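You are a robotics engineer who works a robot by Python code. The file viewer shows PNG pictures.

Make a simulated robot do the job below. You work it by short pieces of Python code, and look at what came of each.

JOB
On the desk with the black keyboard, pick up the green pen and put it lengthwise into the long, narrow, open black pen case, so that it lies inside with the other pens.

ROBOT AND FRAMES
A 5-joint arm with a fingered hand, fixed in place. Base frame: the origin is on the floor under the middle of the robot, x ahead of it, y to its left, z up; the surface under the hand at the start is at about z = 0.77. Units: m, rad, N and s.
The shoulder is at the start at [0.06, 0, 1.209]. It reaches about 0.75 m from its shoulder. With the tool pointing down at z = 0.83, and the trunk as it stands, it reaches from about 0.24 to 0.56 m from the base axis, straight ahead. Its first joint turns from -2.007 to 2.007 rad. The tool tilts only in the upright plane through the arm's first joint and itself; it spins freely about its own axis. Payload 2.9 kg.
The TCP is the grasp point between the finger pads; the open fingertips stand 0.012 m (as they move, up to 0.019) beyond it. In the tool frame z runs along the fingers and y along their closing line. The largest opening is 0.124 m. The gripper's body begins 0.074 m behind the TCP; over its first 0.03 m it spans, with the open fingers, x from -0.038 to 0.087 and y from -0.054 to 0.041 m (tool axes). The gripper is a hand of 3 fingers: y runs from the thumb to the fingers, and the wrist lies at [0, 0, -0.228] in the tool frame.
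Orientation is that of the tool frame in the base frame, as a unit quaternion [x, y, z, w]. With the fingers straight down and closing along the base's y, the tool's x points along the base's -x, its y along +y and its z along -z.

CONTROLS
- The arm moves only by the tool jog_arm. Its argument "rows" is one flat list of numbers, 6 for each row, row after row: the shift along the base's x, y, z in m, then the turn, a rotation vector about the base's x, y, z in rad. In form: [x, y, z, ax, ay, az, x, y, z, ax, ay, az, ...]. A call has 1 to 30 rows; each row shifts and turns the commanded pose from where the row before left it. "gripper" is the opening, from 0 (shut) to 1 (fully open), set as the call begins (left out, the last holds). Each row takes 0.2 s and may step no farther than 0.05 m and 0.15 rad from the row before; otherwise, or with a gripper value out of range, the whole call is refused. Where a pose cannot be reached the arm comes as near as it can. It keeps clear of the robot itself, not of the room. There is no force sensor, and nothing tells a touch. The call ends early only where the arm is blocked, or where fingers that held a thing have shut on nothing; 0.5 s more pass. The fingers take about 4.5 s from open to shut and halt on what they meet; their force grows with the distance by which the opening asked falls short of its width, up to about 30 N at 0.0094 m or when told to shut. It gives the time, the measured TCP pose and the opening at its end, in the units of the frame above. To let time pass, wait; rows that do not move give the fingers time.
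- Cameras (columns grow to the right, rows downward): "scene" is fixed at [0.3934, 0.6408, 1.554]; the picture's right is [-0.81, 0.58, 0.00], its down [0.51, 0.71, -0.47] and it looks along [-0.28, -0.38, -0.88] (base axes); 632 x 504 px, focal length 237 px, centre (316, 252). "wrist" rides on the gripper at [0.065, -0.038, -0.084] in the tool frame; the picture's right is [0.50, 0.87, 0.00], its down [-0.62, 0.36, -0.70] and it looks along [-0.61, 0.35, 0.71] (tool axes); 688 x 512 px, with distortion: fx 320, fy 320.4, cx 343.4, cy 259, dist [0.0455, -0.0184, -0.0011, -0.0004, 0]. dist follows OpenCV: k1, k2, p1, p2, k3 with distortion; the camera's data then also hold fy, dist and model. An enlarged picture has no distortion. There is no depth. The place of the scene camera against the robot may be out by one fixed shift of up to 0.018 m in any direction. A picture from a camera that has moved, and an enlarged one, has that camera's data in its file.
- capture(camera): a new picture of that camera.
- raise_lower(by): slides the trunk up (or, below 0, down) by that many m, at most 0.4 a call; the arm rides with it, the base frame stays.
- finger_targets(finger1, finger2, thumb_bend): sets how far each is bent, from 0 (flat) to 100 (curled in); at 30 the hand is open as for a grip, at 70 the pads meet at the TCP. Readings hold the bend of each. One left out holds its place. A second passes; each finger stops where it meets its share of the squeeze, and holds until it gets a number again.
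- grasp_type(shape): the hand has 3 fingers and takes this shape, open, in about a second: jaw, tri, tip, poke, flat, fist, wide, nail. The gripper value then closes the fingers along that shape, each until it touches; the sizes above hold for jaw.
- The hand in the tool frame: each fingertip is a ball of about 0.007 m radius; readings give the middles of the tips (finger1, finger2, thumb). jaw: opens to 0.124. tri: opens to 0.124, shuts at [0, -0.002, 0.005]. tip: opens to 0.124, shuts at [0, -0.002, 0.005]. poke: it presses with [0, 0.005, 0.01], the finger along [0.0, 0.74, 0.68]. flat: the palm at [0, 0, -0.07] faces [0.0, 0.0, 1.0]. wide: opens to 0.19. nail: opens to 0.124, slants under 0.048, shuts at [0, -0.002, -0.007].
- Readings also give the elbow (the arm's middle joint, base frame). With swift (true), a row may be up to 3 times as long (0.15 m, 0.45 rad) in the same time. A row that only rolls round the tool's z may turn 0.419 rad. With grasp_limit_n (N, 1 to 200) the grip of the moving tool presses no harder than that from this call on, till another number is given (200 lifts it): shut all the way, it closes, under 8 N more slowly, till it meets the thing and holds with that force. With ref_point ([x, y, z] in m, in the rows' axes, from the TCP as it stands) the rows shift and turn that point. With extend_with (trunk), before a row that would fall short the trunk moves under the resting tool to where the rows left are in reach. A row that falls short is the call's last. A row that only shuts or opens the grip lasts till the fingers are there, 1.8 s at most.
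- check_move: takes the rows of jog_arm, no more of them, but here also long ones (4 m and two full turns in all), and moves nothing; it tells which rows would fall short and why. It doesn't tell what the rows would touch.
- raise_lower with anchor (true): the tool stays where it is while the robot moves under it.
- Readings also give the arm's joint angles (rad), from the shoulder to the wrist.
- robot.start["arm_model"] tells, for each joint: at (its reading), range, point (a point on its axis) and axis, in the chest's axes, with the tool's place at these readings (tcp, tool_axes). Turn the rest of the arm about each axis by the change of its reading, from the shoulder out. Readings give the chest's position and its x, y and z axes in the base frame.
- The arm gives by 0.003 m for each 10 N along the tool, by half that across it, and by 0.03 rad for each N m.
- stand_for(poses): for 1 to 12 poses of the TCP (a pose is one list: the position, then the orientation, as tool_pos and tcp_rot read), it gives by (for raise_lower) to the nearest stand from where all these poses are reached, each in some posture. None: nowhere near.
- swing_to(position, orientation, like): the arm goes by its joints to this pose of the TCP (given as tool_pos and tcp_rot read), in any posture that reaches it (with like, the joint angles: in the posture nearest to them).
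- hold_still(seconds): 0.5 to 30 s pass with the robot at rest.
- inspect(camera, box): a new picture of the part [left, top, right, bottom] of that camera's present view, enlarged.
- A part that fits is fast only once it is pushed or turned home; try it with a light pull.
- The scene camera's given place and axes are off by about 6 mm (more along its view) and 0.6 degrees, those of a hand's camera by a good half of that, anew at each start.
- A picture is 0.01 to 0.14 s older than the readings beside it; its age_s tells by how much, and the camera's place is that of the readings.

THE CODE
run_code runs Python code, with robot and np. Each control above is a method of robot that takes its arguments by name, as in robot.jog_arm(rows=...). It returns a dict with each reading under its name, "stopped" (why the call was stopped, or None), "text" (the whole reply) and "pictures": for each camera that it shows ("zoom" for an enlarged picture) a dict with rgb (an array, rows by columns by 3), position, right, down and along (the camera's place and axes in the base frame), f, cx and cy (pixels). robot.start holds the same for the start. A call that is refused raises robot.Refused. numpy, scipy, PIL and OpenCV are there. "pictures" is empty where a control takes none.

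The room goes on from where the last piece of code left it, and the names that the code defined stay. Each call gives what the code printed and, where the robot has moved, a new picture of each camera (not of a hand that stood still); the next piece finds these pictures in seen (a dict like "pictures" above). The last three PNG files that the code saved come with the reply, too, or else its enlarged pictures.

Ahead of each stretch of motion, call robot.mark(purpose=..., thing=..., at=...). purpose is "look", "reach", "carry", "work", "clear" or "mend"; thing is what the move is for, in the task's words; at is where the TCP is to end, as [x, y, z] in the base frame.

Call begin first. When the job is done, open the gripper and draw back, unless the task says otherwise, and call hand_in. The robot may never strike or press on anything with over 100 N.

Request:
begin()

```text
The code runs in /workdir/runs/start0.
time: 0.0
tool_pos: [0.2937, 0.2947, 1.1676]
tcp_rot: [0.0, 1.0, -0.001, 0.0]
grip_width: 0.124
shape: jaw
bend: [30.0, 30.0, 30.0]
fingertips: [[0.0587, 0.0339, 0.0039], [-0.0589, 0.0338, 0.0052], [0.0008, -0.0689, 0.0053]]
joint angles: [-0.895, 0.44, 0.0, 1.56, 0.0, 1.14, -0.675]
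elbow: [0.1577, 0.1231, 1.4619]
trunk travel left (down, up): [-0.75, 0.24]
chest position: [0.0006, 0.0026, 1.2087]
chest axes: [[1.0, 0.0, 0.0], [0.0, 1.0, -0.0023], [0.0, 0.0023, 1.0]]
at 0 s; pictures: scene, wrist
```

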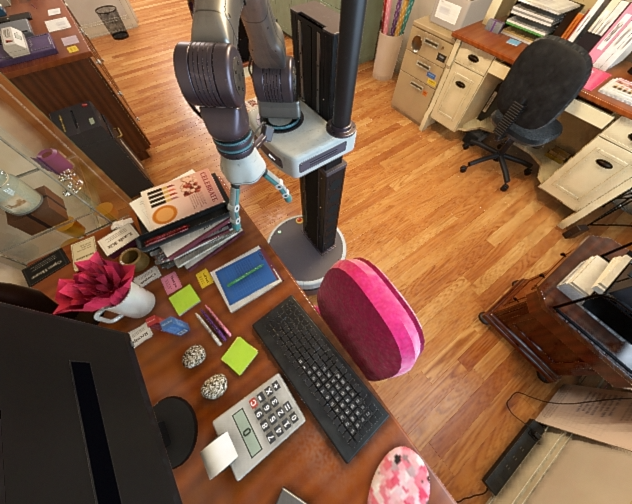

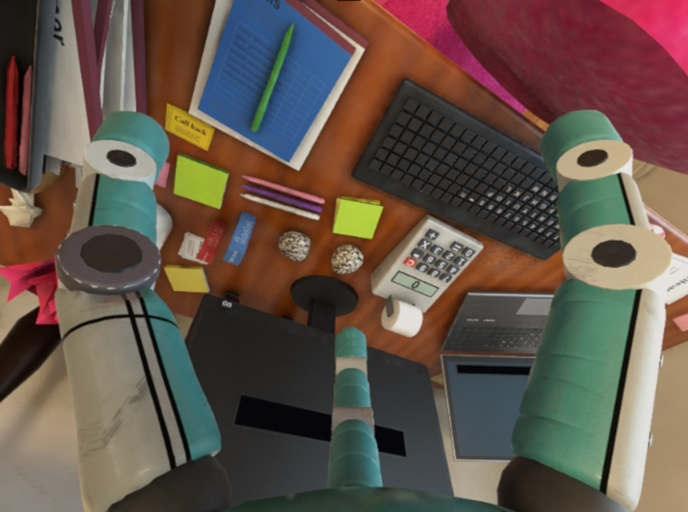

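```python
import json
s=robot.start
for k,v in s.items():
    if k!='pictures': print(k, v)
for c,p in s['pictures'].items():
    print(c,{k:v for k,v in p.items() if k!='rgb'})
from PIL import Image
z1=robot.inspect(camera='scene',box=[120,160,270,280])
z2=robot.inspect(camera='scene',box=[195,230,300,314])
z3=robot.inspect(camera='wrist',box=[0,0,260,200])
for z in (z1,z2,z3):
    print(z['text']); print({k:v for k,v in z['pictures']['zoom'].items() if k!='rgb'}, z['pictures']['zoom']['rgb'].shape)
```

```text
stopped None
text time: 0.0
tool_pos: [0.2937, 0.2947, 1.1676]
tcp_rot: [0.0, 1.0, -0.001, 0.0]
grip_width: 0.124
shape: jaw
bend: [30.0, 30.0, 30.0]
fingertips: [[0.0587, 0.0339, 0.0039], [-0.0589, 0.0338, 0.0052], [0.0008, -0.0689, 0.0053]]
joint angles: [-0.895, 0.44, 0.0, 1.56, 0.0, 1.14, -0.675]
elbow: [0.1577, 0.1231, 1.4619]
trunk travel left (down, up): [-0.75, 0.24]
chest position: [0.0006, 0.0026, 1.2087]
chest axes: [[1.0, 0.0, 0.0], [0.0, 1.0, -0.0023], [0.0, 0.0023, 1.0]]
time 0.0
tool_pos [0.2937, 0.2947, 1.1676]
tcp_rot [0.0, 1.0, -0.001, 0.0]
grip_width 0.124
shape jaw
bend [30.0, 30.0, 30.0]
fingertips [[0.0587, 0.0339, 0.0039], [-0.0589, 0.0338, 0.0052], [0.0008, -0.0689, 0.0053]]
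joint angles [-0.895, 0.44, 0.0, 1.56, 0.0, 1.14, -0.675]
elbow [0.1577, 0.1231, 1.4619]
trunk travel left (down, up) [-0.75, 0.24]
chest position [0.0006, 0.0026, 1.2087]
chest axes [[1.0, 0.0, 0.0], [0.0, 1.0, -0.0023], [0.0, 0.0023, 1.0]]
arm_model {'at': [-0.8957, 0.44017, 0.0, 1.56067, 0.0, 1.14005, -0.67509], 'range': [[-1.95477, 1.95477], [-0.31416, 2.70526], [0.0, 0.0], [0.03491, 2.56563], [0.0, 0.0], [-2.00713, 2.00713], [-3.00197, 3.00197]], 'point': [[0.0599, -0.0025, -0.0999], [0.0599, -0.0027, 0.0001], [0.0834, 0.0264, 0.0799], [0.1568, 0.1177, 0.2521], [0.2065, 0.1798, 0.2521], [0.2939, 0.2891, 0.1882], [0.2939, 0.2893, 0.1182]], 'axis': [[0.0, 0.0023, -1.0], [-0.7807, 0.6249, 0.0014], [0.0, 0.0, 0.0], [-0.7807, 0.6249, 0.0014], [0.0, 0.0, 0.0], [-0.7807, 0.6249, 0.0014], [0.0006, 0.0029, -1.0]], 'slides': [False, False, False, False, False, False, False], 'tcp': [0.294, 0.2898, -0.04], 'tool_axes': [[-1.0, 0.0, -0.0006], [0.0, 1.0, 0.0029], [0.0006, 0.0029, -1.0]]}
scene {'position': array([0.3934, 0.6408, 1.554 ]), 'right': array([-0.8119,  0.5838,  0.    ]), 'down': array([ 0.5141,  0.7149, -0.4739]), 'along': array([-0.2767, -0.3848, -0.8806]), 'f': 237.3, 'cx': 316.0, 'cy': 252.0, 'age_s': 0.106}
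wrist {'position': array([0.228 , 0.2567, 1.2508]), 'right': array([-0.5005,  0.8657, -0.0014]), 'down': array([0.6174, 0.3581, 0.7004]), 'along': array([ 0.6069,  0.3498, -0.7137]), 'f': 320.0, 'cx': 343.4, 'cy': 259.0, 'fy': 320.4, 'dist': array([ 0.0455, -0.0184, -0.0011, -0.0004,  0.    ]), 'model': 'radial', 'age_s': 0.044}
4.20 times; it has an f, cx and cy of its own
{'position': array([0.3934, 0.6408, 1.554 ]), 'right': array([-0.8119,  0.5838,  0.    ]), 'down': array([ 0.5141,  0.7149, -0.4739]), 'along': array([-0.2767, -0.3848, -0.8806]), 'f': 996.6, 'cx': 824.2, 'cy': 386.4, 'age_s': 0.106} (504, 632, 3)
6.00 times; it has an f, cx and cy of its own
{'position': array([0.3934, 0.6408, 1.554 ]), 'right': array([-0.8119,  0.5838,  0.    ]), 'down': array([ 0.5141,  0.7149, -0.4739]), 'along': array([-0.2767, -0.3848, -0.8806]), 'f': 1423.7, 'cx': 727.0, 'cy': 132.0, 'age_s': 0.106} (504, 632, 3)
2.61 times; it has an f, cx and cy of its own
{'position': array([0.228 , 0.2567, 1.2508]), 'right': array([-0.5005,  0.8657, -0.0014]), 'down': array([0.6174, 0.3581, 0.7004]), 'along': array([ 0.6069,  0.3498, -0.7137]), 'f': 834.6, 'cx': 885.9, 'cy': 657.8, 'age_s': 0.044} (510, 688, 3)
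at 0 s; pictures: 002_zoom.png, 003_zoom.png, 004_zoom.png
```

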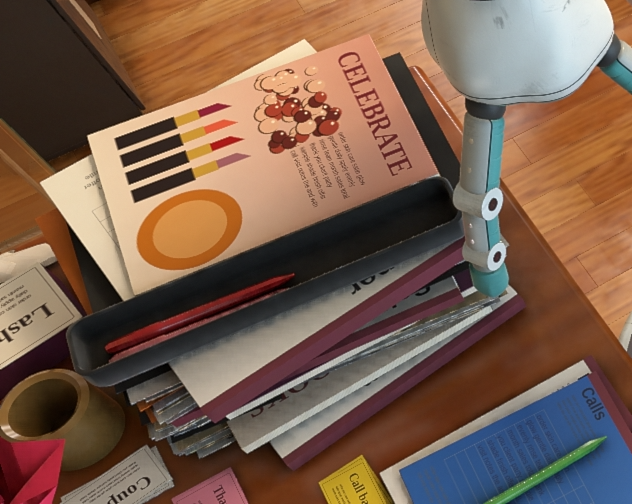

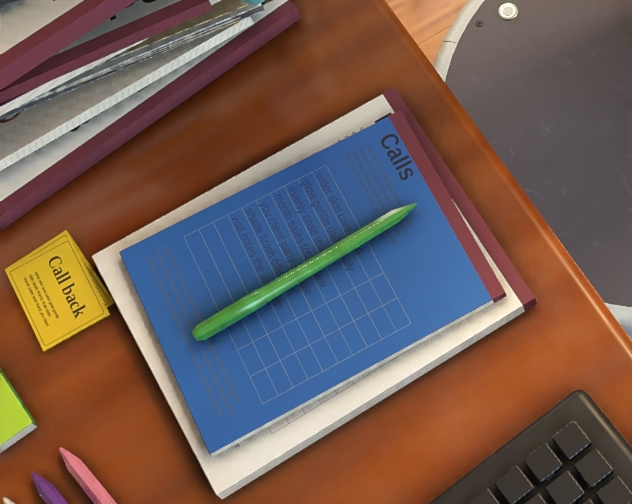

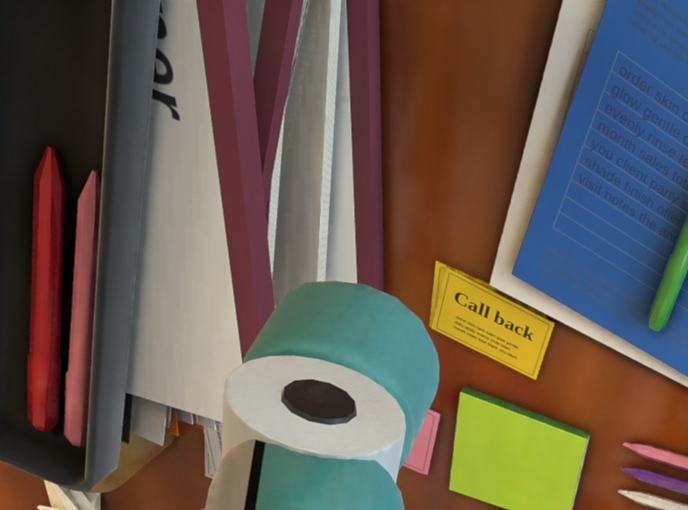

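```python
import cv2
Z1=z1['pictures']['zoom'];Z2=z2['pictures']['zoom'];Z3=z3['pictures']['zoom']
z4=robot.inspect(camera='wrist',box=[160,0,400,180]); Z4=z4['pictures']['zoom']
z5=robot.inspect(camera='scene',box=[130,200,205,260]); Z5=z5['pictures']['zoom']
z6=robot.inspect(camera='scene',box=[175,180,250,240]); Z6=z6['pictures']['zoom']
def ray(P,u,v):
    if 'dist' in P and P.get('dist') is not None:
        K=np.array([[P['f'],0,P['cx']],[0,P.get('fy',P['f']),P['cy']],[0,0,1]])
        x,y=cv2.undistortPoints(np.array([[[u,v]]],float),K,np.array(P['dist']))[0,0]
    else:
        x=(u-P['cx'])/P['f'];y=(v-P['cy'])/P.get('fy',P['f'])
    d=np.array(P['along'])+x*np.array(P['right'])+y*np.array(P['down'])
    return np.array(P['position']),d/np.linalg.norm(d)
def onz(P,u,v,z):
    o,d=ray(P,u,v);return o+d*(z-o[2])/d[2]
def tri(*rs):
    A=np.zeros((3,3));b=np.zeros(3)
    for o,d in rs:
        M=np.eye(3)-np.outer(d,d);A+=M;b+=M@o
    p=np.linalg.solve(A,b)
    return p,[float(np.linalg.norm(np.cross(p-o,d))) for o,d in rs]
def proj(P,p):
    q=np.array(p)-np.array(P['position'])
    c=np.array([q@np.array(P['right']),q@np.array(P['down']),q@np.array(P['along'])])
    if 'dist' in P and P.get('dist') is not None:
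        K=np.array([[P['f'],0,P['cx']],[0,P.get('fy',P['f']),P['cy']],[0,0,1]])
        return cv2.projectPoints(c.reshape(1,3),np.zeros(3),np.zeros(3),K,np.array(P['dist']))[0][0,0]
    return np.array([P['cx']+P['f']*c[0]/c[2],P['cy']+P.get('fy',P['f'])*c[1]/c[2]])
np.set_printoptions(precision=4,suppress=True)
for Z in (Z4,Z5,Z6): print({k:v for k,v in Z.items() if k!='rgb'})
```

```text
{'position': array([0.228 , 0.2567, 1.2508]), 'right': array([-0.5005,  0.8657, -0.0014]), 'down': array([0.6174, 0.3581, 0.7004]), 'along': array([ 0.6069,  0.3498, -0.7137]), 'f': 929.2, 'cx': 524.2, 'cy': 733.5, 'age_s': 0.044}
{'position': array([0.3934, 0.6408, 1.554 ]), 'right': array([-0.8119,  0.5838,  0.    ]), 'down': array([ 0.5141,  0.7149, -0.4739]), 'along': array([-0.2767, -0.3848, -0.8806]), 'f': 1993.2, 'cx': 1563.4, 'cy': 436.8, 'age_s': 0.106}
{'position': array([0.3934, 0.6408, 1.554 ]), 'right': array([-0.8119,  0.5838,  0.    ]), 'down': array([ 0.5141,  0.7149, -0.4739]), 'along': array([-0.2767, -0.3848, -0.8806]), 'f': 1993.2, 'cx': 1185.4, 'cy': 604.8, 'age_s': 0.106}
at 0 s; pictures: 005_zoom.png, 006_zoom.png, 007_zoom.png
```

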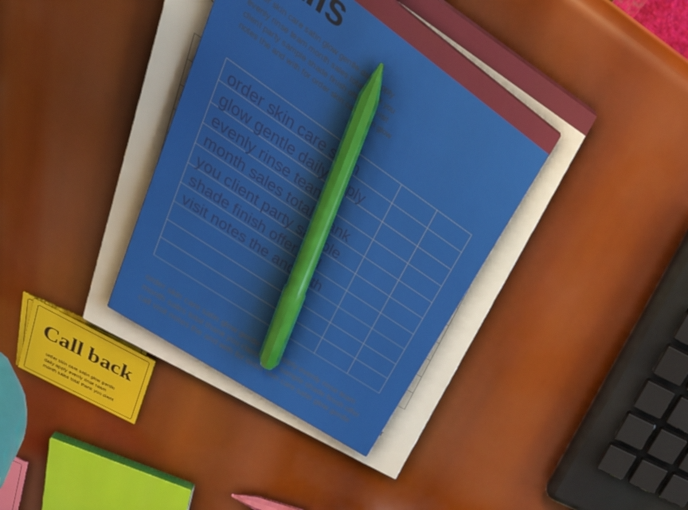

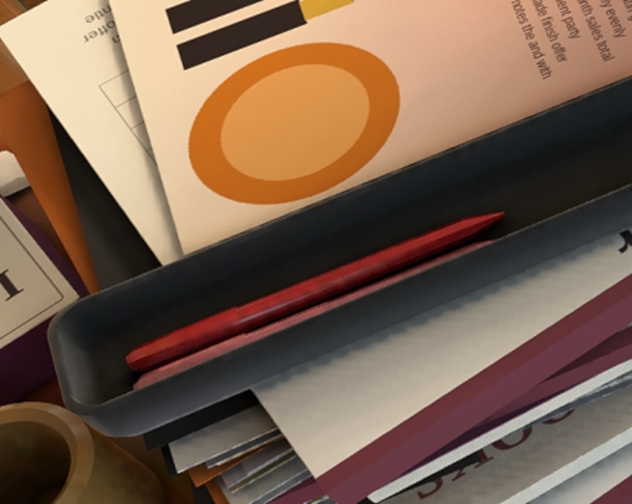

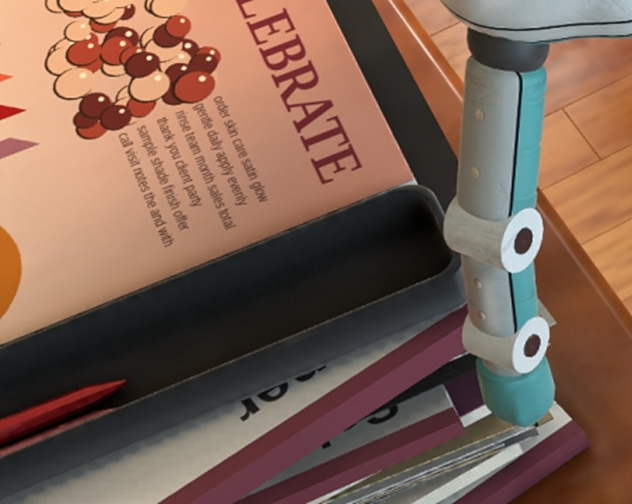

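```python
pairs={'tip':((416,204),(381,63)),'end':((195,334),(268,367)),
'blue SW':((120,254),(108,305)),'blue SE':((211,454),(367,456)),
'white SW':((93,257),(83,317)),'white SE':((220,497),(396,478)),
'grid a':((184,236),(153,254)),'grid b':((260,404),(383,393)),'grid c':((410,323),(472,235)),'grid d':((326,166),(226,58)),
'note':((45,350),(135,423)),'note2':((5,268),(16,364)),'redcorner':((505,296),(560,136))}
for k,(a,b) in pairs.items():
    print(k,*tri(ray(Z2,*a),ray(Z4,*b)))
print('red tip',*tri(ray(Z5,504,214),ray(Z3,50,146)))
print('red end',*tri(ray(Z5,127,362),ray(Z3,43,431)))
print('pink end',*tri(ray(Z5,134,386),ray(Z3,75,445)))
print('pink tip',*tri(ray(Z5,494,241),ray(Z3,94,170)))
```

```text
tip [0.3255 0.2375 0.781 ] [0.006215963497652451, 0.006215963497652442]
end [0.4695 0.2389 0.7853] [0.006173798855670268, 0.0061737988556702554]
blue SW [0.4862 0.1587 0.7704] [0.0054235592617767735, 0.005423559261776811]
blue SE [0.494  0.3031 0.7769] [0.005890639703632789, 0.0058906397036329276]
white SW [0.5009 0.1481 0.7657] [0.0052651232427575, 0.005265123242757615]
white SE [0.502  0.324  0.7694] [0.005379307915261838, 0.005379307915261742]
grid a [0.4493 0.1728 0.7747] [0.005690849293348742, 0.005690849293348625]
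grid b [0.4573 0.2951 0.7788] [0.007684536516312715, 0.007684536516312695]
grid c [0.3656 0.3008 0.7791] [0.006682768014309056, 0.006682768014309152]
grid d [0.3575 0.1798 0.7741] [0.0059985968558468935, 0.005998596855846827]
note [0.5482 0.1845 0.7618] [0.005515097759834757, 0.005515097759834781]
note2 [0.5477 0.1206 0.7595] [0.005521437060789171, 0.00552143706078921]
redcorner [0.3119 0.3164 0.7756] [0.0066174700151205475, 0.006617470015120639]
red tip [0.4716 0.0096 0.8745] [0.003972201985171617, 0.003972201985171566]
red end [ 0.6161 -0.0007  0.8837] [0.0038779965153249874, 0.003877996515325124]
pink end [0.6168 0.0127 0.8845] [0.004000743252483832, 0.004000743252483756]
pink tip [0.4793 0.0175 0.8683] [0.006695986538074752, 0.006695986538074766]
at 0 s; pictures: none, as the robot has not moved
```

```python
from scipy.spatial.transform import Rotation as Rot
from PIL import ImageDraw
def tips_base(r):
    R=Rot.from_quat(r['tcp_rot']).as_matrix()
    return np.array(r['tool_pos'])+np.array(r['fingertips'])@R.T
z7=robot.inspect(camera='scene',box=[205,150,315,238]); Z7=z7['pictures']['zoom']
def draw(P,pts,name,rad=None,scale=1):
    im=Image.fromarray(P['rgb']).convert('RGB')
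    if scale!=1: im=im.resize((im.width*scale,im.height*scale),Image.LANCZOS)
    d=ImageDraw.Draw(im)
    for p in pts:
        u,v=(proj(P,p)+0.5)*scale-0.5
        r=3 if rad is None else scale*rad*P['f']/((np.array(p)-P['position'])@P['along'])
        d.ellipse([u-r,v-r,u+r,v+r],outline=(255,255,0))
    im.save(name)
draw(Z7,tips_base(s),'a.png',0.007)
draw(s['pictures']['wrist'],tips_base(s),'b.png',0.007,2)
for z in (0.89,0.90,0.91):
    print(z,[onz(Z5,*p,z)[:2] for p in [(85,296),(632,80),(632,185),(100,402),(50,330),(68,392)]])
    print(z,[onz(Z6,*p,z)[:2] for p in [(400,185),(432,277),(432,195),(455,255)]])
print(robot.stand_for(poses=[[0.40,0.24,0.77,0,1,0,0],[0.42,0.01,0.88,0,1,0,0],[0.42,0.01,0.98,0,1,0,0]])['text'])
```

```text
0.89 [array([ 0.6201, -0.0398]), array([ 0.4023, -0.0147]), array([0.4239, 0.0357]), array([0.6297, 0.0121]), array([ 0.6358, -0.0319]), array([0.6383, 0.0005])]
0.89 [array([ 0.3381, -0.0101]), array([0.3484, 0.0427]), array([0.3294, 0.0028]), array([0.3356, 0.0378])]
0.9 [array([ 0.6167, -0.0296]), array([ 0.4022, -0.0048]), array([0.4235, 0.0448]), array([0.6261, 0.0216]), array([ 0.6322, -0.0217]), array([0.6346, 0.0102])]
0.9 [array([ 0.3389, -0.0003]), array([0.3491, 0.0517]), array([0.3303, 0.0125]), array([0.3365, 0.0469])]
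0.91 [array([ 0.6132, -0.0193]), array([0.402, 0.005]), array([0.423 , 0.0539]), array([0.6226, 0.0311]), array([ 0.6285, -0.0116]), array([0.6309, 0.0198])]
0.91 [array([0.3397, 0.0095]), array([0.3498, 0.0607]), array([0.3313, 0.0221]), array([0.3373, 0.0559])]
by: -0.2
at 0 s; pictures: scene, wrist, a.png, b.png
```

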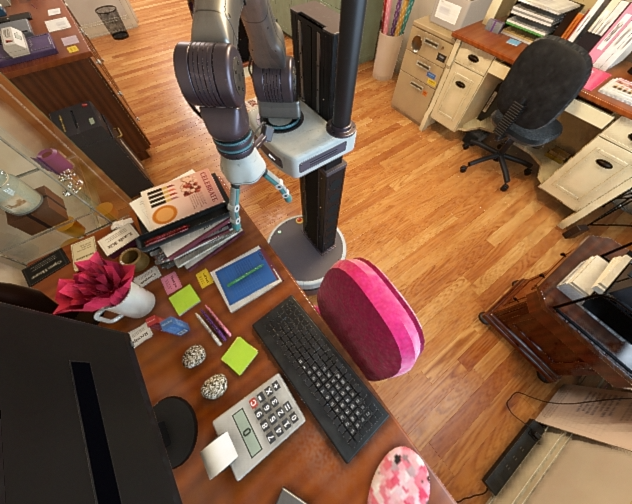

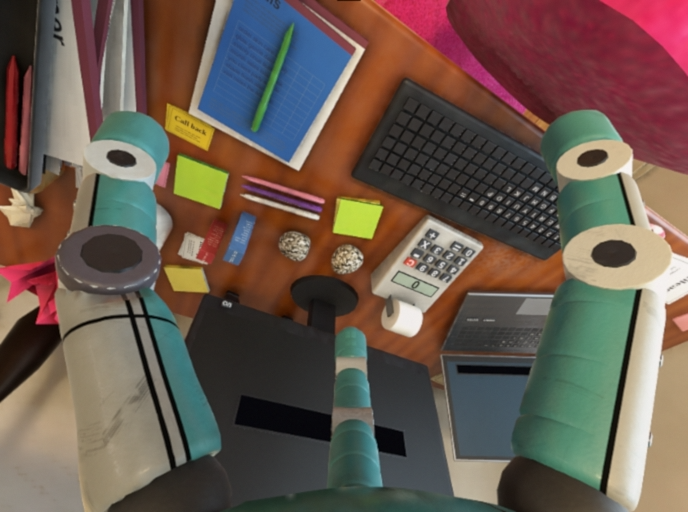

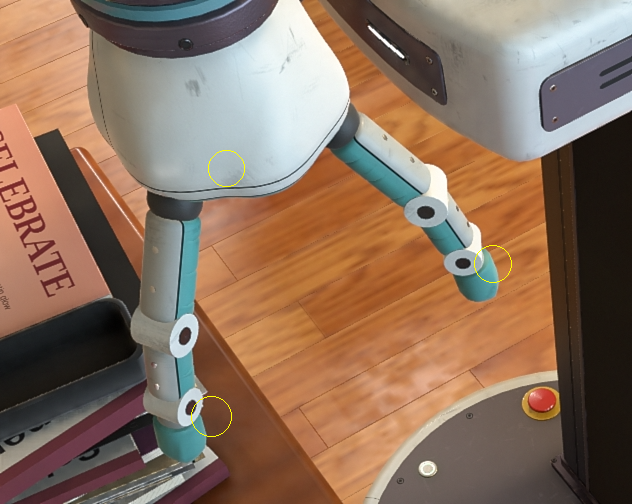

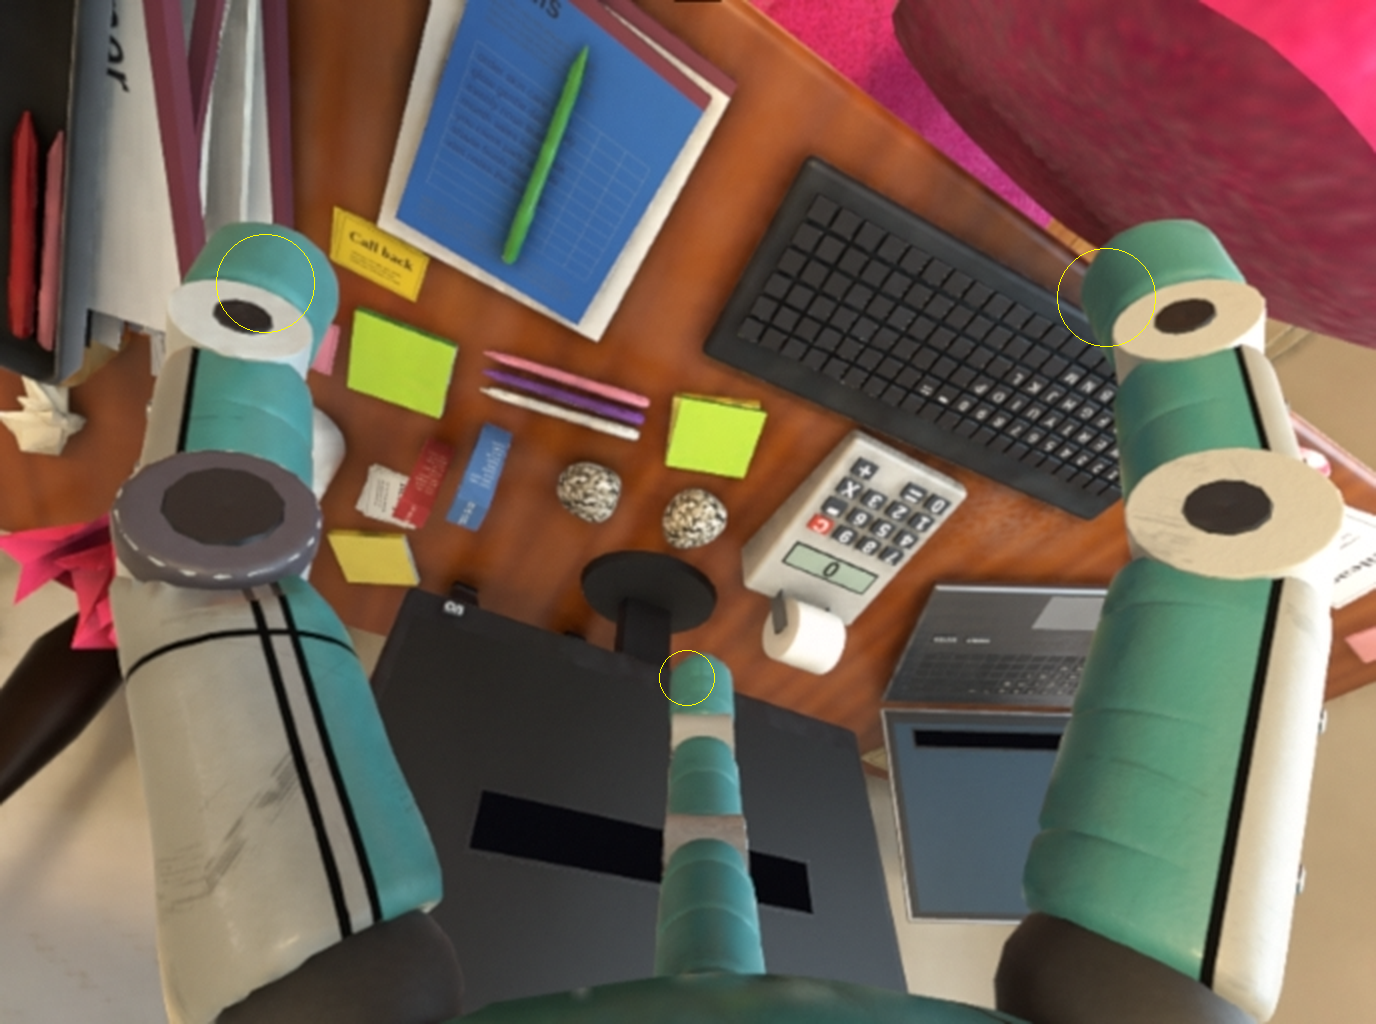

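```python
p0=np.array(s['tool_pos'])
def rows_to(pts,start):
    out=[];c=np.array(start)
    for p in pts:
        out+=list(np.array(p)-c)+[0,0,0];c=np.array(p)
    return [float(x) for x in out]
print(robot.check_move(rows=rows_to([[0.40,0.24,0.88],[0.40,0.24,0.82],[0.40,0.24,0.79],[0.40,0.24,0.775]],p0))['text'])
print(robot.check_move(rows=rows_to([[0.40,0.24,0.98],[0.42,0.01,0.98],[0.42,0.01,0.88],[0.48,0.01,0.88]],p0))['text'])
for P in ([[0.40,0.24,0.79]],[[0.40,0.24,0.78]],[[0.40,0.24,0.77]],[[0.42,0.01,0.98]],[[0.48,0.01,0.98]],[[0.42,0.01,0.88]],[list(p0)],[list(p0),[0.40,0.24,0.77]]):
    print(P,robot.stand_for(poses=[[float(x) for x in p]+[0,1,0,0] for p in P])['text'])
```

```text
every row is in reach
fingertips at the last pose, as now bent (base frame): [[0.341, 0.273, 0.77], [0.459, 0.273, 0.77], [0.4, 0.17, 0.77]]
every row is in reach
fingertips at the last pose, as now bent (base frame): [[0.421, 0.043, 0.875], [0.539, 0.043, 0.875], [0.48, -0.06, 0.875]]
[[0.4, 0.24, 0.79]] by: -0.2
[[0.4, 0.24, 0.78]] by: -0.2
[[0.4, 0.24, 0.77]] by: -0.2
[[0.42, 0.01, 0.98]] by: 0.0
[[0.48, 0.01, 0.98]] by: 0.0
[[0.42, 0.01, 0.88]] by: 0.0
[[np.float64(0.2937), np.float64(0.2947), np.float64(1.1676)]] by: 0.0
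[[np.float64(0.2937), np.float64(0.2947), np.float64(1.1676)], [0.4, 0.24, 0.77]] by: 0.0
at 0 s; pictures: scene, wrist
```

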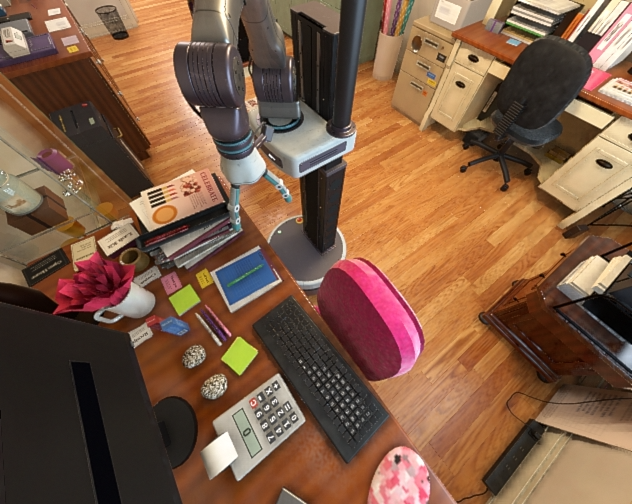

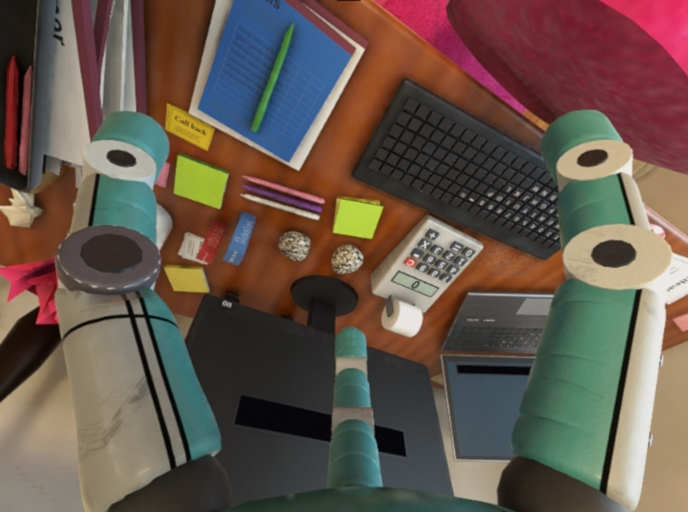

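```python
W0=s['pictures']['wrist'];S0=s['pictures']['scene']
cmd=p0.copy(); yaw=0.0
def ease(n):
    t=np.linspace(0,1,n+1); e=0.5*t+0.5*(3*t**2-2*t**3); return np.diff(e)
def go(p,n,dyaw=0.0,**kw):
    global cmd,yaw
    d=np.array(p)-cmd
    rows=[]
    for w in ease(n): rows+=list(d*w)+[0,0,dyaw*w]
    r=robot.jog_arm(rows=[float(x) for x in rows],**kw)
    cmd=np.array(p,float);yaw+=dyaw
    print(r['text']); print('stopped',r['stopped'])
    return r
robot.mark(purpose='reach',thing='green pen',at=[0.398,0.24,0.785])
r=robot.grasp_type(shape='nail'); print(r['text'])
r1=go([0.395,0.24,0.85],12,gripper=0.32)
```

```text
time: 0.9
tool_pos: [0.294, 0.2946, 1.1672]
tcp_rot: [0.0, 1.0, -0.001, 0.0]
grip_width: 0.124
shape: nail
bend: [30.0, 30.0, 30.0]
fingertips: [[0.0587, 0.0339, 0.0039], [-0.0589, 0.0338, 0.0052], [0.0008, -0.0689, 0.0053]]
joint angles: [-0.895, 0.442, 0.0, 1.56, 0.0, 1.14, -0.675]
elbow: [0.1572, 0.1219, 1.461]
trunk travel left (down, up): [-0.75, 0.24]
chest position: [0.0006, 0.0026, 1.2087]
chest axes: [[1.0, 0.0, 0.0], [0.0, 1.0, -0.0023], [0.0, 0.0023, 1.0]]
time: 4.3
tool_pos: [0.3959, 0.241, 0.8496]
tcp_rot: [0.0, 1.0, -0.001, 0.0]
grip_width: 0.0383
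shape: nail
bend: [61.0, 61.0, 50.0]
fingertips: [[0.0228, 0.0134, -0.0067], [-0.0229, 0.0136, -0.0074], [-0.0012, -0.0259, -0.0073]]
joint angles: [-0.62, 1.241, 0.0, 1.482, 0.0, 0.417, -0.951]
elbow: [0.2924, 0.1668, 1.2693]
joints allow a turn about the tool's z of: [3.84, -1.92]
trunk travel left (down, up): [-0.75, 0.24]
chest position: [0.0003, 0.0026, 1.2082]
chest axes: [[1.0, 0.0, -0.0008], [0.0, 1.0, -0.0023], [0.0008, 0.0023, 1.0]]
stopped None
at 4 s; pictures: scene, wrist
```

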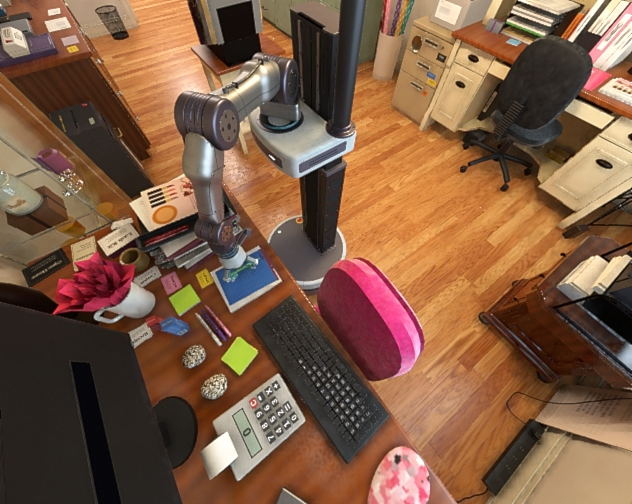

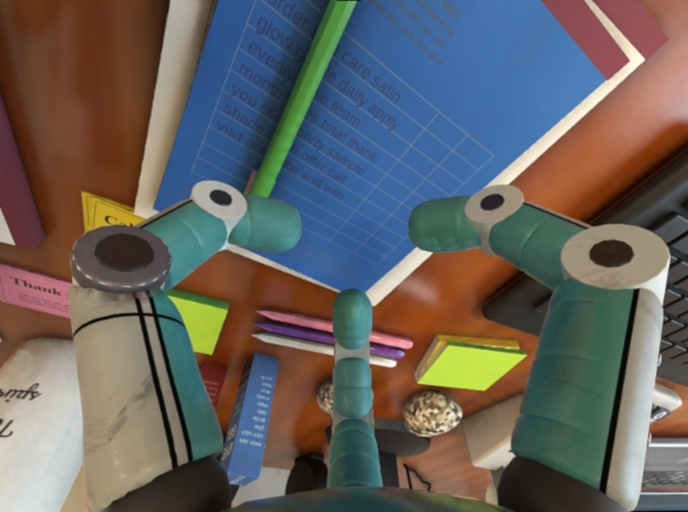

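```python
W1=seen['wrist'];S1=seen['scene']
print({k:v for k,v in W1.items() if k!='rgb'})
Z8=robot.inspect(camera='wrist',box=[120,0,420,224])['pictures']['zoom']
Z9=robot.inspect(camera='wrist',box=[220,100,520,324])['pictures']['zoom']
Z10=robot.inspect(camera='scene',box=[195,230,300,314])['pictures']['zoom']
```

```text
{'position': array([0.3289, 0.2034, 0.9326]), 'right': array([-0.5003,  0.8659, -0.0009]), 'down': array([0.6174, 0.3576, 0.7007]), 'along': array([ 0.607 ,  0.35  , -0.7134]), 'f': 320.0, 'cx': 343.4, 'cy': 259.0, 'fy': 320.4, 'dist': array([ 0.0455, -0.0184, -0.0011, -0.0004,  0.    ]), 'model': 'radial', 'age_s': 0.044}
at 4 s; pictures: 025_zoom.png, 026_zoom.png, 027_zoom.png
```

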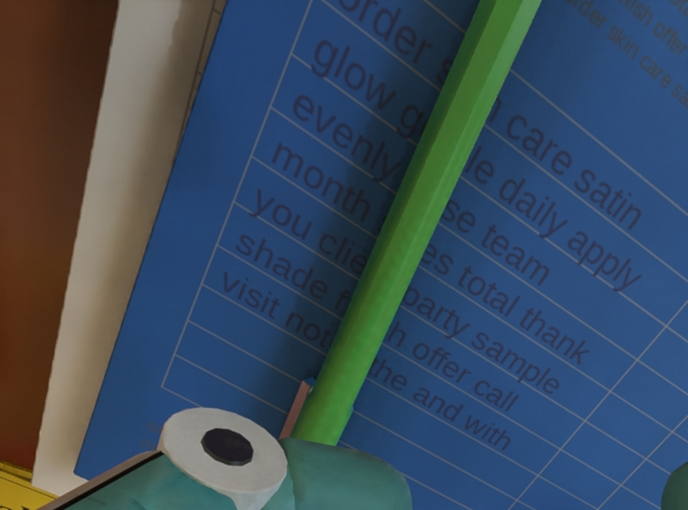

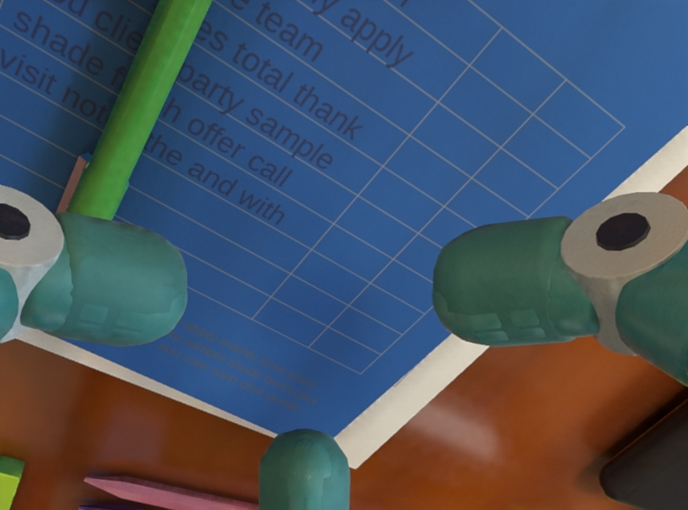

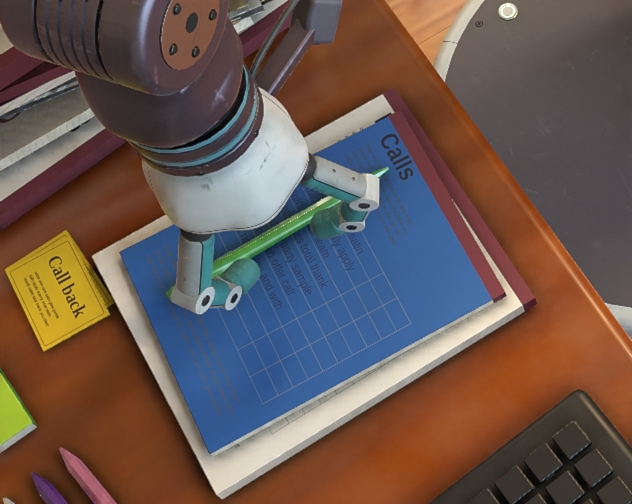

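```python
from scipy.optimize import least_squares
zz=robot.inspect(camera='wrist',box=[120,0,420,224]);Z8b=zz['pictures']['zoom']
def gmask(P):
    a=P['rgb'].astype(int); return (a[...,1]>a[...,2]+25)&(a[...,1]>a[...,0]+15)
for Z in (Z8,Z8b):
    m=gmask(Z); print([(v,np.where(m[v])[0].min(),np.where(m[v])[0].max()) for v in (10,100,200,300,350,420)])
# observations: name -> list of (picture, cam, uv)
obs={
'blue SW':[(Z2,'s',(120,254)),(Z4,'w',(108,305)),(Z8,'w',(74,473))],
'blue SE':[(Z2,'s',(211,454)),(Z4,'w',(367,456))],
'white SW':[(Z2,'s',(93,257)),(Z4,'w',(83,317)),(Z8,'w',(32,484))],
'white SE':[(Z2,'s',(220,497)),(Z4,'w',(396,478)),(Z9,'w',(355,468))],
'grid a':[(Z2,'s',(184,236)),(Z4,'w',(153,254)),(Z8,'w',(162,386))],
'grid b':[(Z2,'s',(262,404)),(Z4,'w',(383,393)),(Z9,'w',(361,373))],
'grid c':[(Z2,'s',(410,323)),(Z4,'w',(472,235)),(Z9,'w',(624,127))],
'grid d':[(Z2,'s',(326,166)),(Z4,'w',(226,58))],
'note':[(Z2,'s',(45,350)),(Z4,'w',(135,423))],
'redcorner':[(Z2,'s',(505,296)),(Z4,'w',(560,136)),(W1,'w',(630,60))],
'red tip':[(Z5,'s',(504,214)),(Z3,'w',(50,146))],
'red end':[(Z5,'s',(127,362)),(Z3,'w',(43,431))],
'pink end':[(Z5,'s',(134,386)),(Z3,'w',(75,445))],
'pinkdesk tip':[(Z2,'s',(60,448)),(Z4,'w',(231,495)),(Z9,'w',(84,479))],
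}
draw(Z10,tips_base(r1),'a.png',0.007,2)
draw(W1,tips_base(r1),'b.png',0.007,2)
for k,o in obs.items():
    w=[x for x in o if x[1]=='w']
    if len(w)>1: print(k,*tri(*[ray(P,*uv) for P,c,uv in w]))
```

```text
[(10, np.int64(477), np.int64(535)), (100, np.int64(438), np.int64(494)), (200, np.int64(396), np.int64(447)), (300, np.int64(355), np.int64(401)), (350, np.int64(332), np.int64(377)), (420, np.int64(299), np.int64(347))]
[(10, np.int64(477), np.int64(536)), (100, np.int64(438), np.int64(494)), (200, np.int64(396), np.int64(447)), (300, np.int64(353), np.int64(401)), (350, np.int64(331), np.int64(377)), (420, np.int64(299), np.int64(347))]
blue SW [0.4736 0.1653 0.785 ] [8.955766065110607e-05, 8.95576606511016e-05]
white SW [0.4892 0.1547 0.7783] [1.4742848000924506e-06, 1.4742848000679172e-06]
white SE [0.4915 0.3252 0.7794] [0.00013931007456575574, 0.0001393100745659411]
grid a [0.4406 0.1781 0.783 ] [0.00012871764254738326, 0.00012871764254736192]
grid b [0.4484 0.2984 0.7836] [0.00048496591606669257, 0.0004849659160667127]
grid c [0.3573 0.3032 0.786 ] [0.00028420357458642007, 0.0002842035745863564]
redcorner [0.3035 0.3174 0.7872] [0.00041775766077713764, 0.00041775766077708853]
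pinkdesk tip [0.5516 0.2487 0.774 ] [0.00017405881025102325, 0.00017405881025097698]
at 4 s; pictures: a.png, b.png
```

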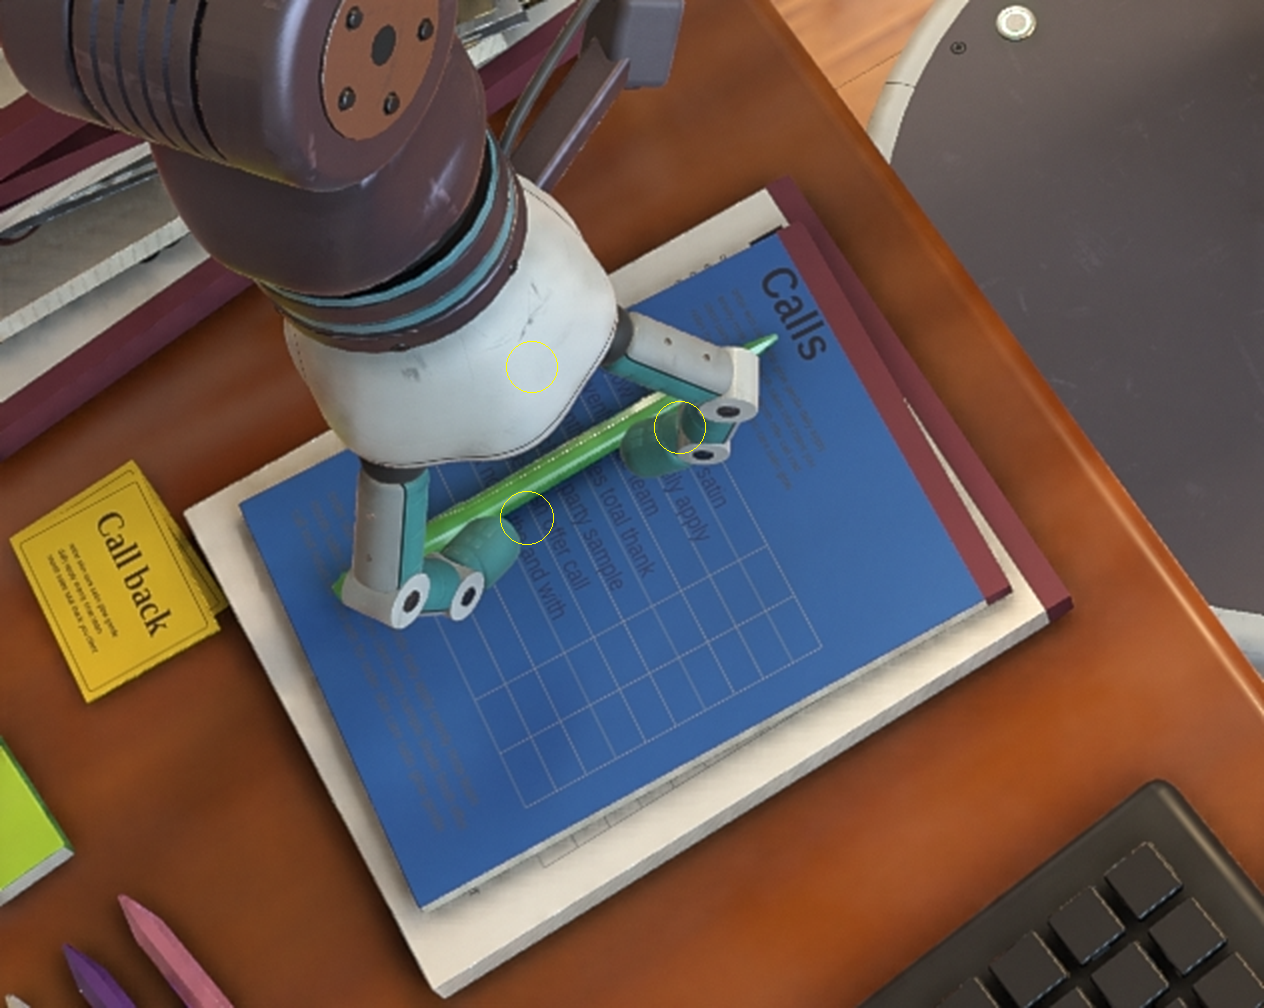

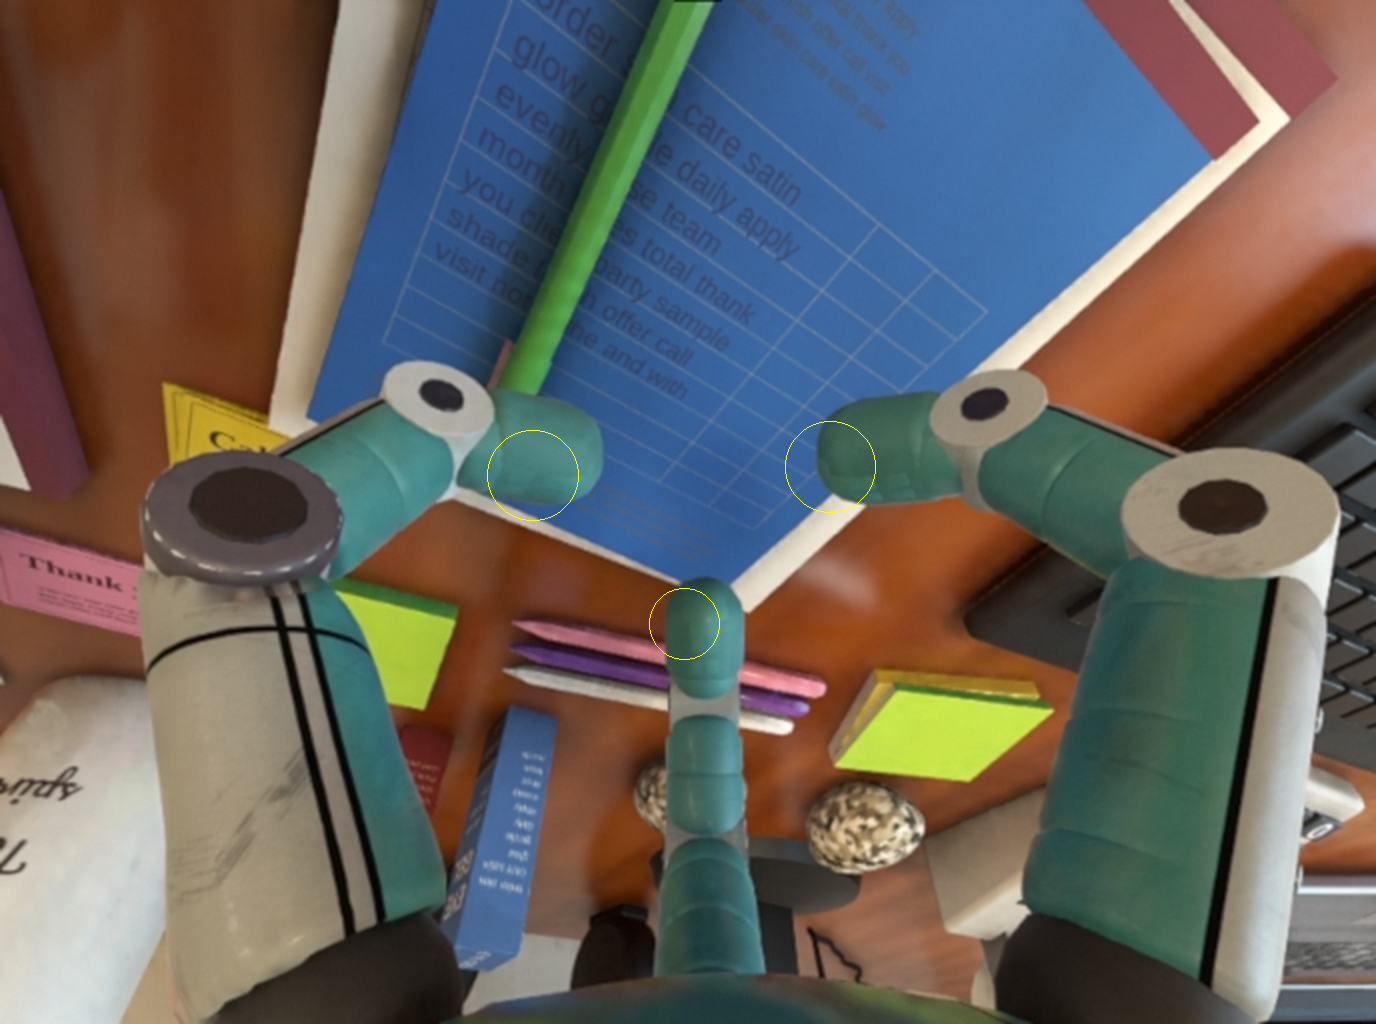

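```python
def corr(P,x):
    B=np.array([P['right'],P['down'],P['along']]).T
    Q=dict(P); Q['position']=np.array(P['position'])+B@x[:3]
    B2=B@Rot.from_rotvec(x[3:6]).as_matrix()
    Q['right'],Q['down'],Q['along']=B2.T
    return Q
def tb(r,t):
    return np.array(r['tool_pos'])+Rot.from_quat(r['tcp_rot']).as_matrix()@np.array(t)
def camtool(P,t):
    # tool-frame point -> base, by way of the nominal wrist camera pose of this picture
    Bt=Rot.from_quat(r1['tcp_rot']).as_matrix().T@np.array([W1['right'],W1['down'],W1['along']]).T
    B=np.array([P['right'],P['down'],P['along']]).T
    return np.array(P['position'])+B@Bt.T@(np.array(t)-np.array([0.06495,-0.0375,-0.084]))
for r_,W in ((s,W0),(r1,W1)):
    print('cam in tool',Rot.from_quat(r_['tcp_rot']).as_matrix().T@(W['position']-np.array(r_['tool_pos'])))
rr=0.0262;zt=-0.0071
T1=[[rr*.866,rr*.5,zt],[-rr*.866,rr*.5,zt],[0,-rr,zt]]
known=[(W1,'w',(433.5,225),camtool(W1,T1[0]),2.5),(W1,'w',(352,307),camtool(W1,T1[1]),2.5),(W1,'w',(276,225),camtool(W1,T1[2]),2.5),
(Z10,'s',(326,223),camtool(W1,T1[0]),3),(Z10,'s',(245,273),camtool(W1,T1[1]),3),
(Z7,'s',(477,281),tips_base(s)[0],5),(Z7,'s',(183,440),tips_base(s)[1],5)]
def bundle():
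    names=list(obs)
    X0=np.concatenate([np.zeros(12)]+[tri(*[ray(P,*uv) for P,c,uv in obs[k]])[0] for k in names])
    def res(X):
        xs={'w':X[:6],'s':X[6:12]};out=[]
        for i,k in enumerate(names):
            p=X[12+3*i:15+3*i]
            for P,c,uv in obs[k]:
                dep=(p-P['position'])@P['along']
                sig=np.hypot(1.2,(0.0006*P['f']/dep if c=='w' else 0))
                out+=list((proj(corr(P,xs[c]),p)-uv)/sig)
        for P,c,uv,p,sg in known: out+=list((proj(corr(P,xs[c]),p)-uv)/sg)
        out+=list(X[:3]/0.003)+list(X[3:6]/0.005)+list(X[6:9]/0.012)+list(X[9:12]/0.009)
        return np.array(out)
    sol=least_squares(res,X0,x_scale=0.01,loss='soft_l1')
    C=np.sqrt(np.diag(np.linalg.inv(sol.jac.T@sol.jac)))
    print(sol.cost,sol.x[:6],sol.x[6:12])
    for i,k in enumerate(names): print(k,sol.x[12+3*i:15+3*i],C[12+3*i:15+3*i])
    return sol.x[:6],sol.x[6:12]
xw,xs=bundle()
for z in (0.785,0.788,0.791):
    print(z,'wrist')
    for v,a,b in [(10,477,536),(100,438,494),(200,396,447),(300,354,401),(420,299,347)]:
        A=onz(corr(Z8,xw),a,v,z);B=onz(corr(Z8,xw),b,v,z);print((A+B)/2,B[1]-A[1])
    print('scene',onz(corr(Z10,xs),388,168,z),onz(corr(Z10,xs),167,296,z),'before',onz(corr(Z2,xs),416,204,z),onz(corr(Z2,xs),195,334,z))
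```

```text
cam in tool [ 0.0657 -0.0382 -0.0831]
cam in tool [ 0.067  -0.0378 -0.0829]
10.871892104977071 [-0.0033  0.0004  0.0023  0.0022 -0.0007  0.001 ] [ 0.0037 -0.0122  0.0094 -0.0061  0.0044 -0.0061]
blue SW [0.4757 0.1631 0.7839] [0.0016 0.001  0.002 ]
blue SE [0.4845 0.3024 0.7864] [0.0014 0.0011 0.0023]
white SW [0.49   0.1529 0.7787] [0.0016 0.0011 0.002 ]
white SE [0.4928 0.3225 0.7786] [0.0014 0.0011 0.0016]
grid a [0.4401 0.1765 0.7866] [0.0015 0.001  0.002 ]
grid b [0.449  0.2937 0.7861] [0.0012 0.001  0.0016]
grid c [0.3596 0.2997 0.7868] [0.0011 0.001  0.0016]
grid d [0.3511 0.1828 0.7857] [0.0013 0.0012 0.0026]
note [0.5366 0.1874 0.7733] [0.0017 0.0013 0.0026]
redcorner [0.3064 0.3155 0.7849] [0.0011 0.0011 0.0017]
red tip [0.4595 0.0226 0.8902] [0.0019 0.0019 0.0025]
red end [0.6    0.0106 0.8959] [0.0025 0.0022 0.0026]
pink end [0.6008 0.0232 0.8965] [0.0024 0.0022 0.0025]
pinkdesk tip [0.5523 0.2459 0.7739] [0.0015 0.0011 0.0017]
0.785 wrist
[0.347  0.2093 0.785 ] 0.007984781229569804
[0.3608 0.2093 0.785 ] 0.008125044384710317
[0.3786 0.2095 0.785 ] 0.008043795404686221
[0.3998 0.2098 0.785 ] 0.008119804680297882
[0.4314 0.2099 0.785 ] 0.009364156131086765
scene [0.3213 0.2051 0.785 ] [0.4645 0.2039 0.785 ] before [0.3195 0.2356 0.785 ] [0.4615 0.2341 0.785 ]
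0.788 wrist
[0.3467 0.2091 0.788 ] 0.007820985318730989
[0.3602 0.2092 0.788 ] 0.007958371183862778
[0.3777 0.2093 0.788 ] 0.007878788905819029
[0.3984 0.2096 0.788 ] 0.007953238964193143
[0.4294 0.2097 0.788 ] 0.009172064395742974
scene [0.3215 0.2067 0.788 ] [0.4642 0.2056 0.788 ] before [0.3197 0.2371 0.788 ] [0.4612 0.2357 0.788 ]
0.791 wrist
[0.3464 0.2089 0.791 ] 0.007657189407892145
[0.3596 0.209  0.791 ] 0.007791697983015267
[0.3767 0.2092 0.791 ] 0.007713782406951836
[0.397  0.2095 0.791 ] 0.007786673248088405
[0.4273 0.2095 0.791 ] 0.008979972660399183
scene [0.3218 0.2084 0.791 ] [0.4639 0.2072 0.791 ] before [0.32   0.2387 0.791 ] [0.4609 0.2372 0.791 ]
at 4 s; pictures: none, as the robot has not moved
```

```python
def path(pts,yaws=None,**kw):
    global cmd,yaw
    rows=[];c=cmd.copy();y=yaw
    for i,p in enumerate(pts):
        y2=y if yaws is None else yaws[i]
        rows+=list(np.array(p)-c)+[0,0,y2-y];c=np.array(p,float);y=y2
    r=robot.jog_arm(rows=[float(x) for x in rows],**kw)
    cmd=c;yaw=y
    print(r['text']); print('stopped',r['stopped'])
    return r
robot.mark(purpose='reach',thing='green pen',at=[0.395,0.2135,0.785])
r2=path([[0.395,0.233,0.843],[0.395,0.222,0.830],[0.395,0.2155,0.816],[0.395,0.2135,0.804],[0.395,0.2135,0.796],[0.395,0.2135,0.792]])
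W2=robot.capture(camera='wrist')['pictures']['wrist']
Z11=robot.inspect(camera='scene',box=[195,230,300,314])['pictures']['zoom']
Image.fromarray(Z11['rgb']).resize((1264,1008),Image.LANCZOS).save('a.png')
Image.fromarray(W2['rgb']).resize((1376,1024),Image.LANCZOS).save('b.png')
print(W2['position'])
```

```text
time: 6.0
tool_pos: [0.396, 0.212, 0.7924]
tcp_rot: [0.0, 1.0, -0.001, 0.0]
grip_width: 0.0383
shape: nail
bend: [61.0, 61.0, 50.0]
fingertips: [[0.0228, 0.0134, -0.0067], [-0.0229, 0.0136, -0.0074], [-0.0012, -0.0259, -0.0073]]
joint angles: [-0.562, 1.396, 0.0, 1.435, 0.0, 0.311, -1.009]
elbow: [0.3115, 0.1567, 1.2266]
joints allow a turn about the tool's z of: [4.014, -1.92]
trunk travel left (down, up): [-0.75, 0.24]
chest position: [0.0002, 0.0025, 1.2082]
chest axes: [[1.0, 0.0, -0.0008], [0.0, 1.0, -0.0022], [0.0008, 0.0022, 1.0]]
stopped None
[0.3298 0.1746 0.8755]
at 6 s; pictures: scene, wrist, a.png, b.png
```

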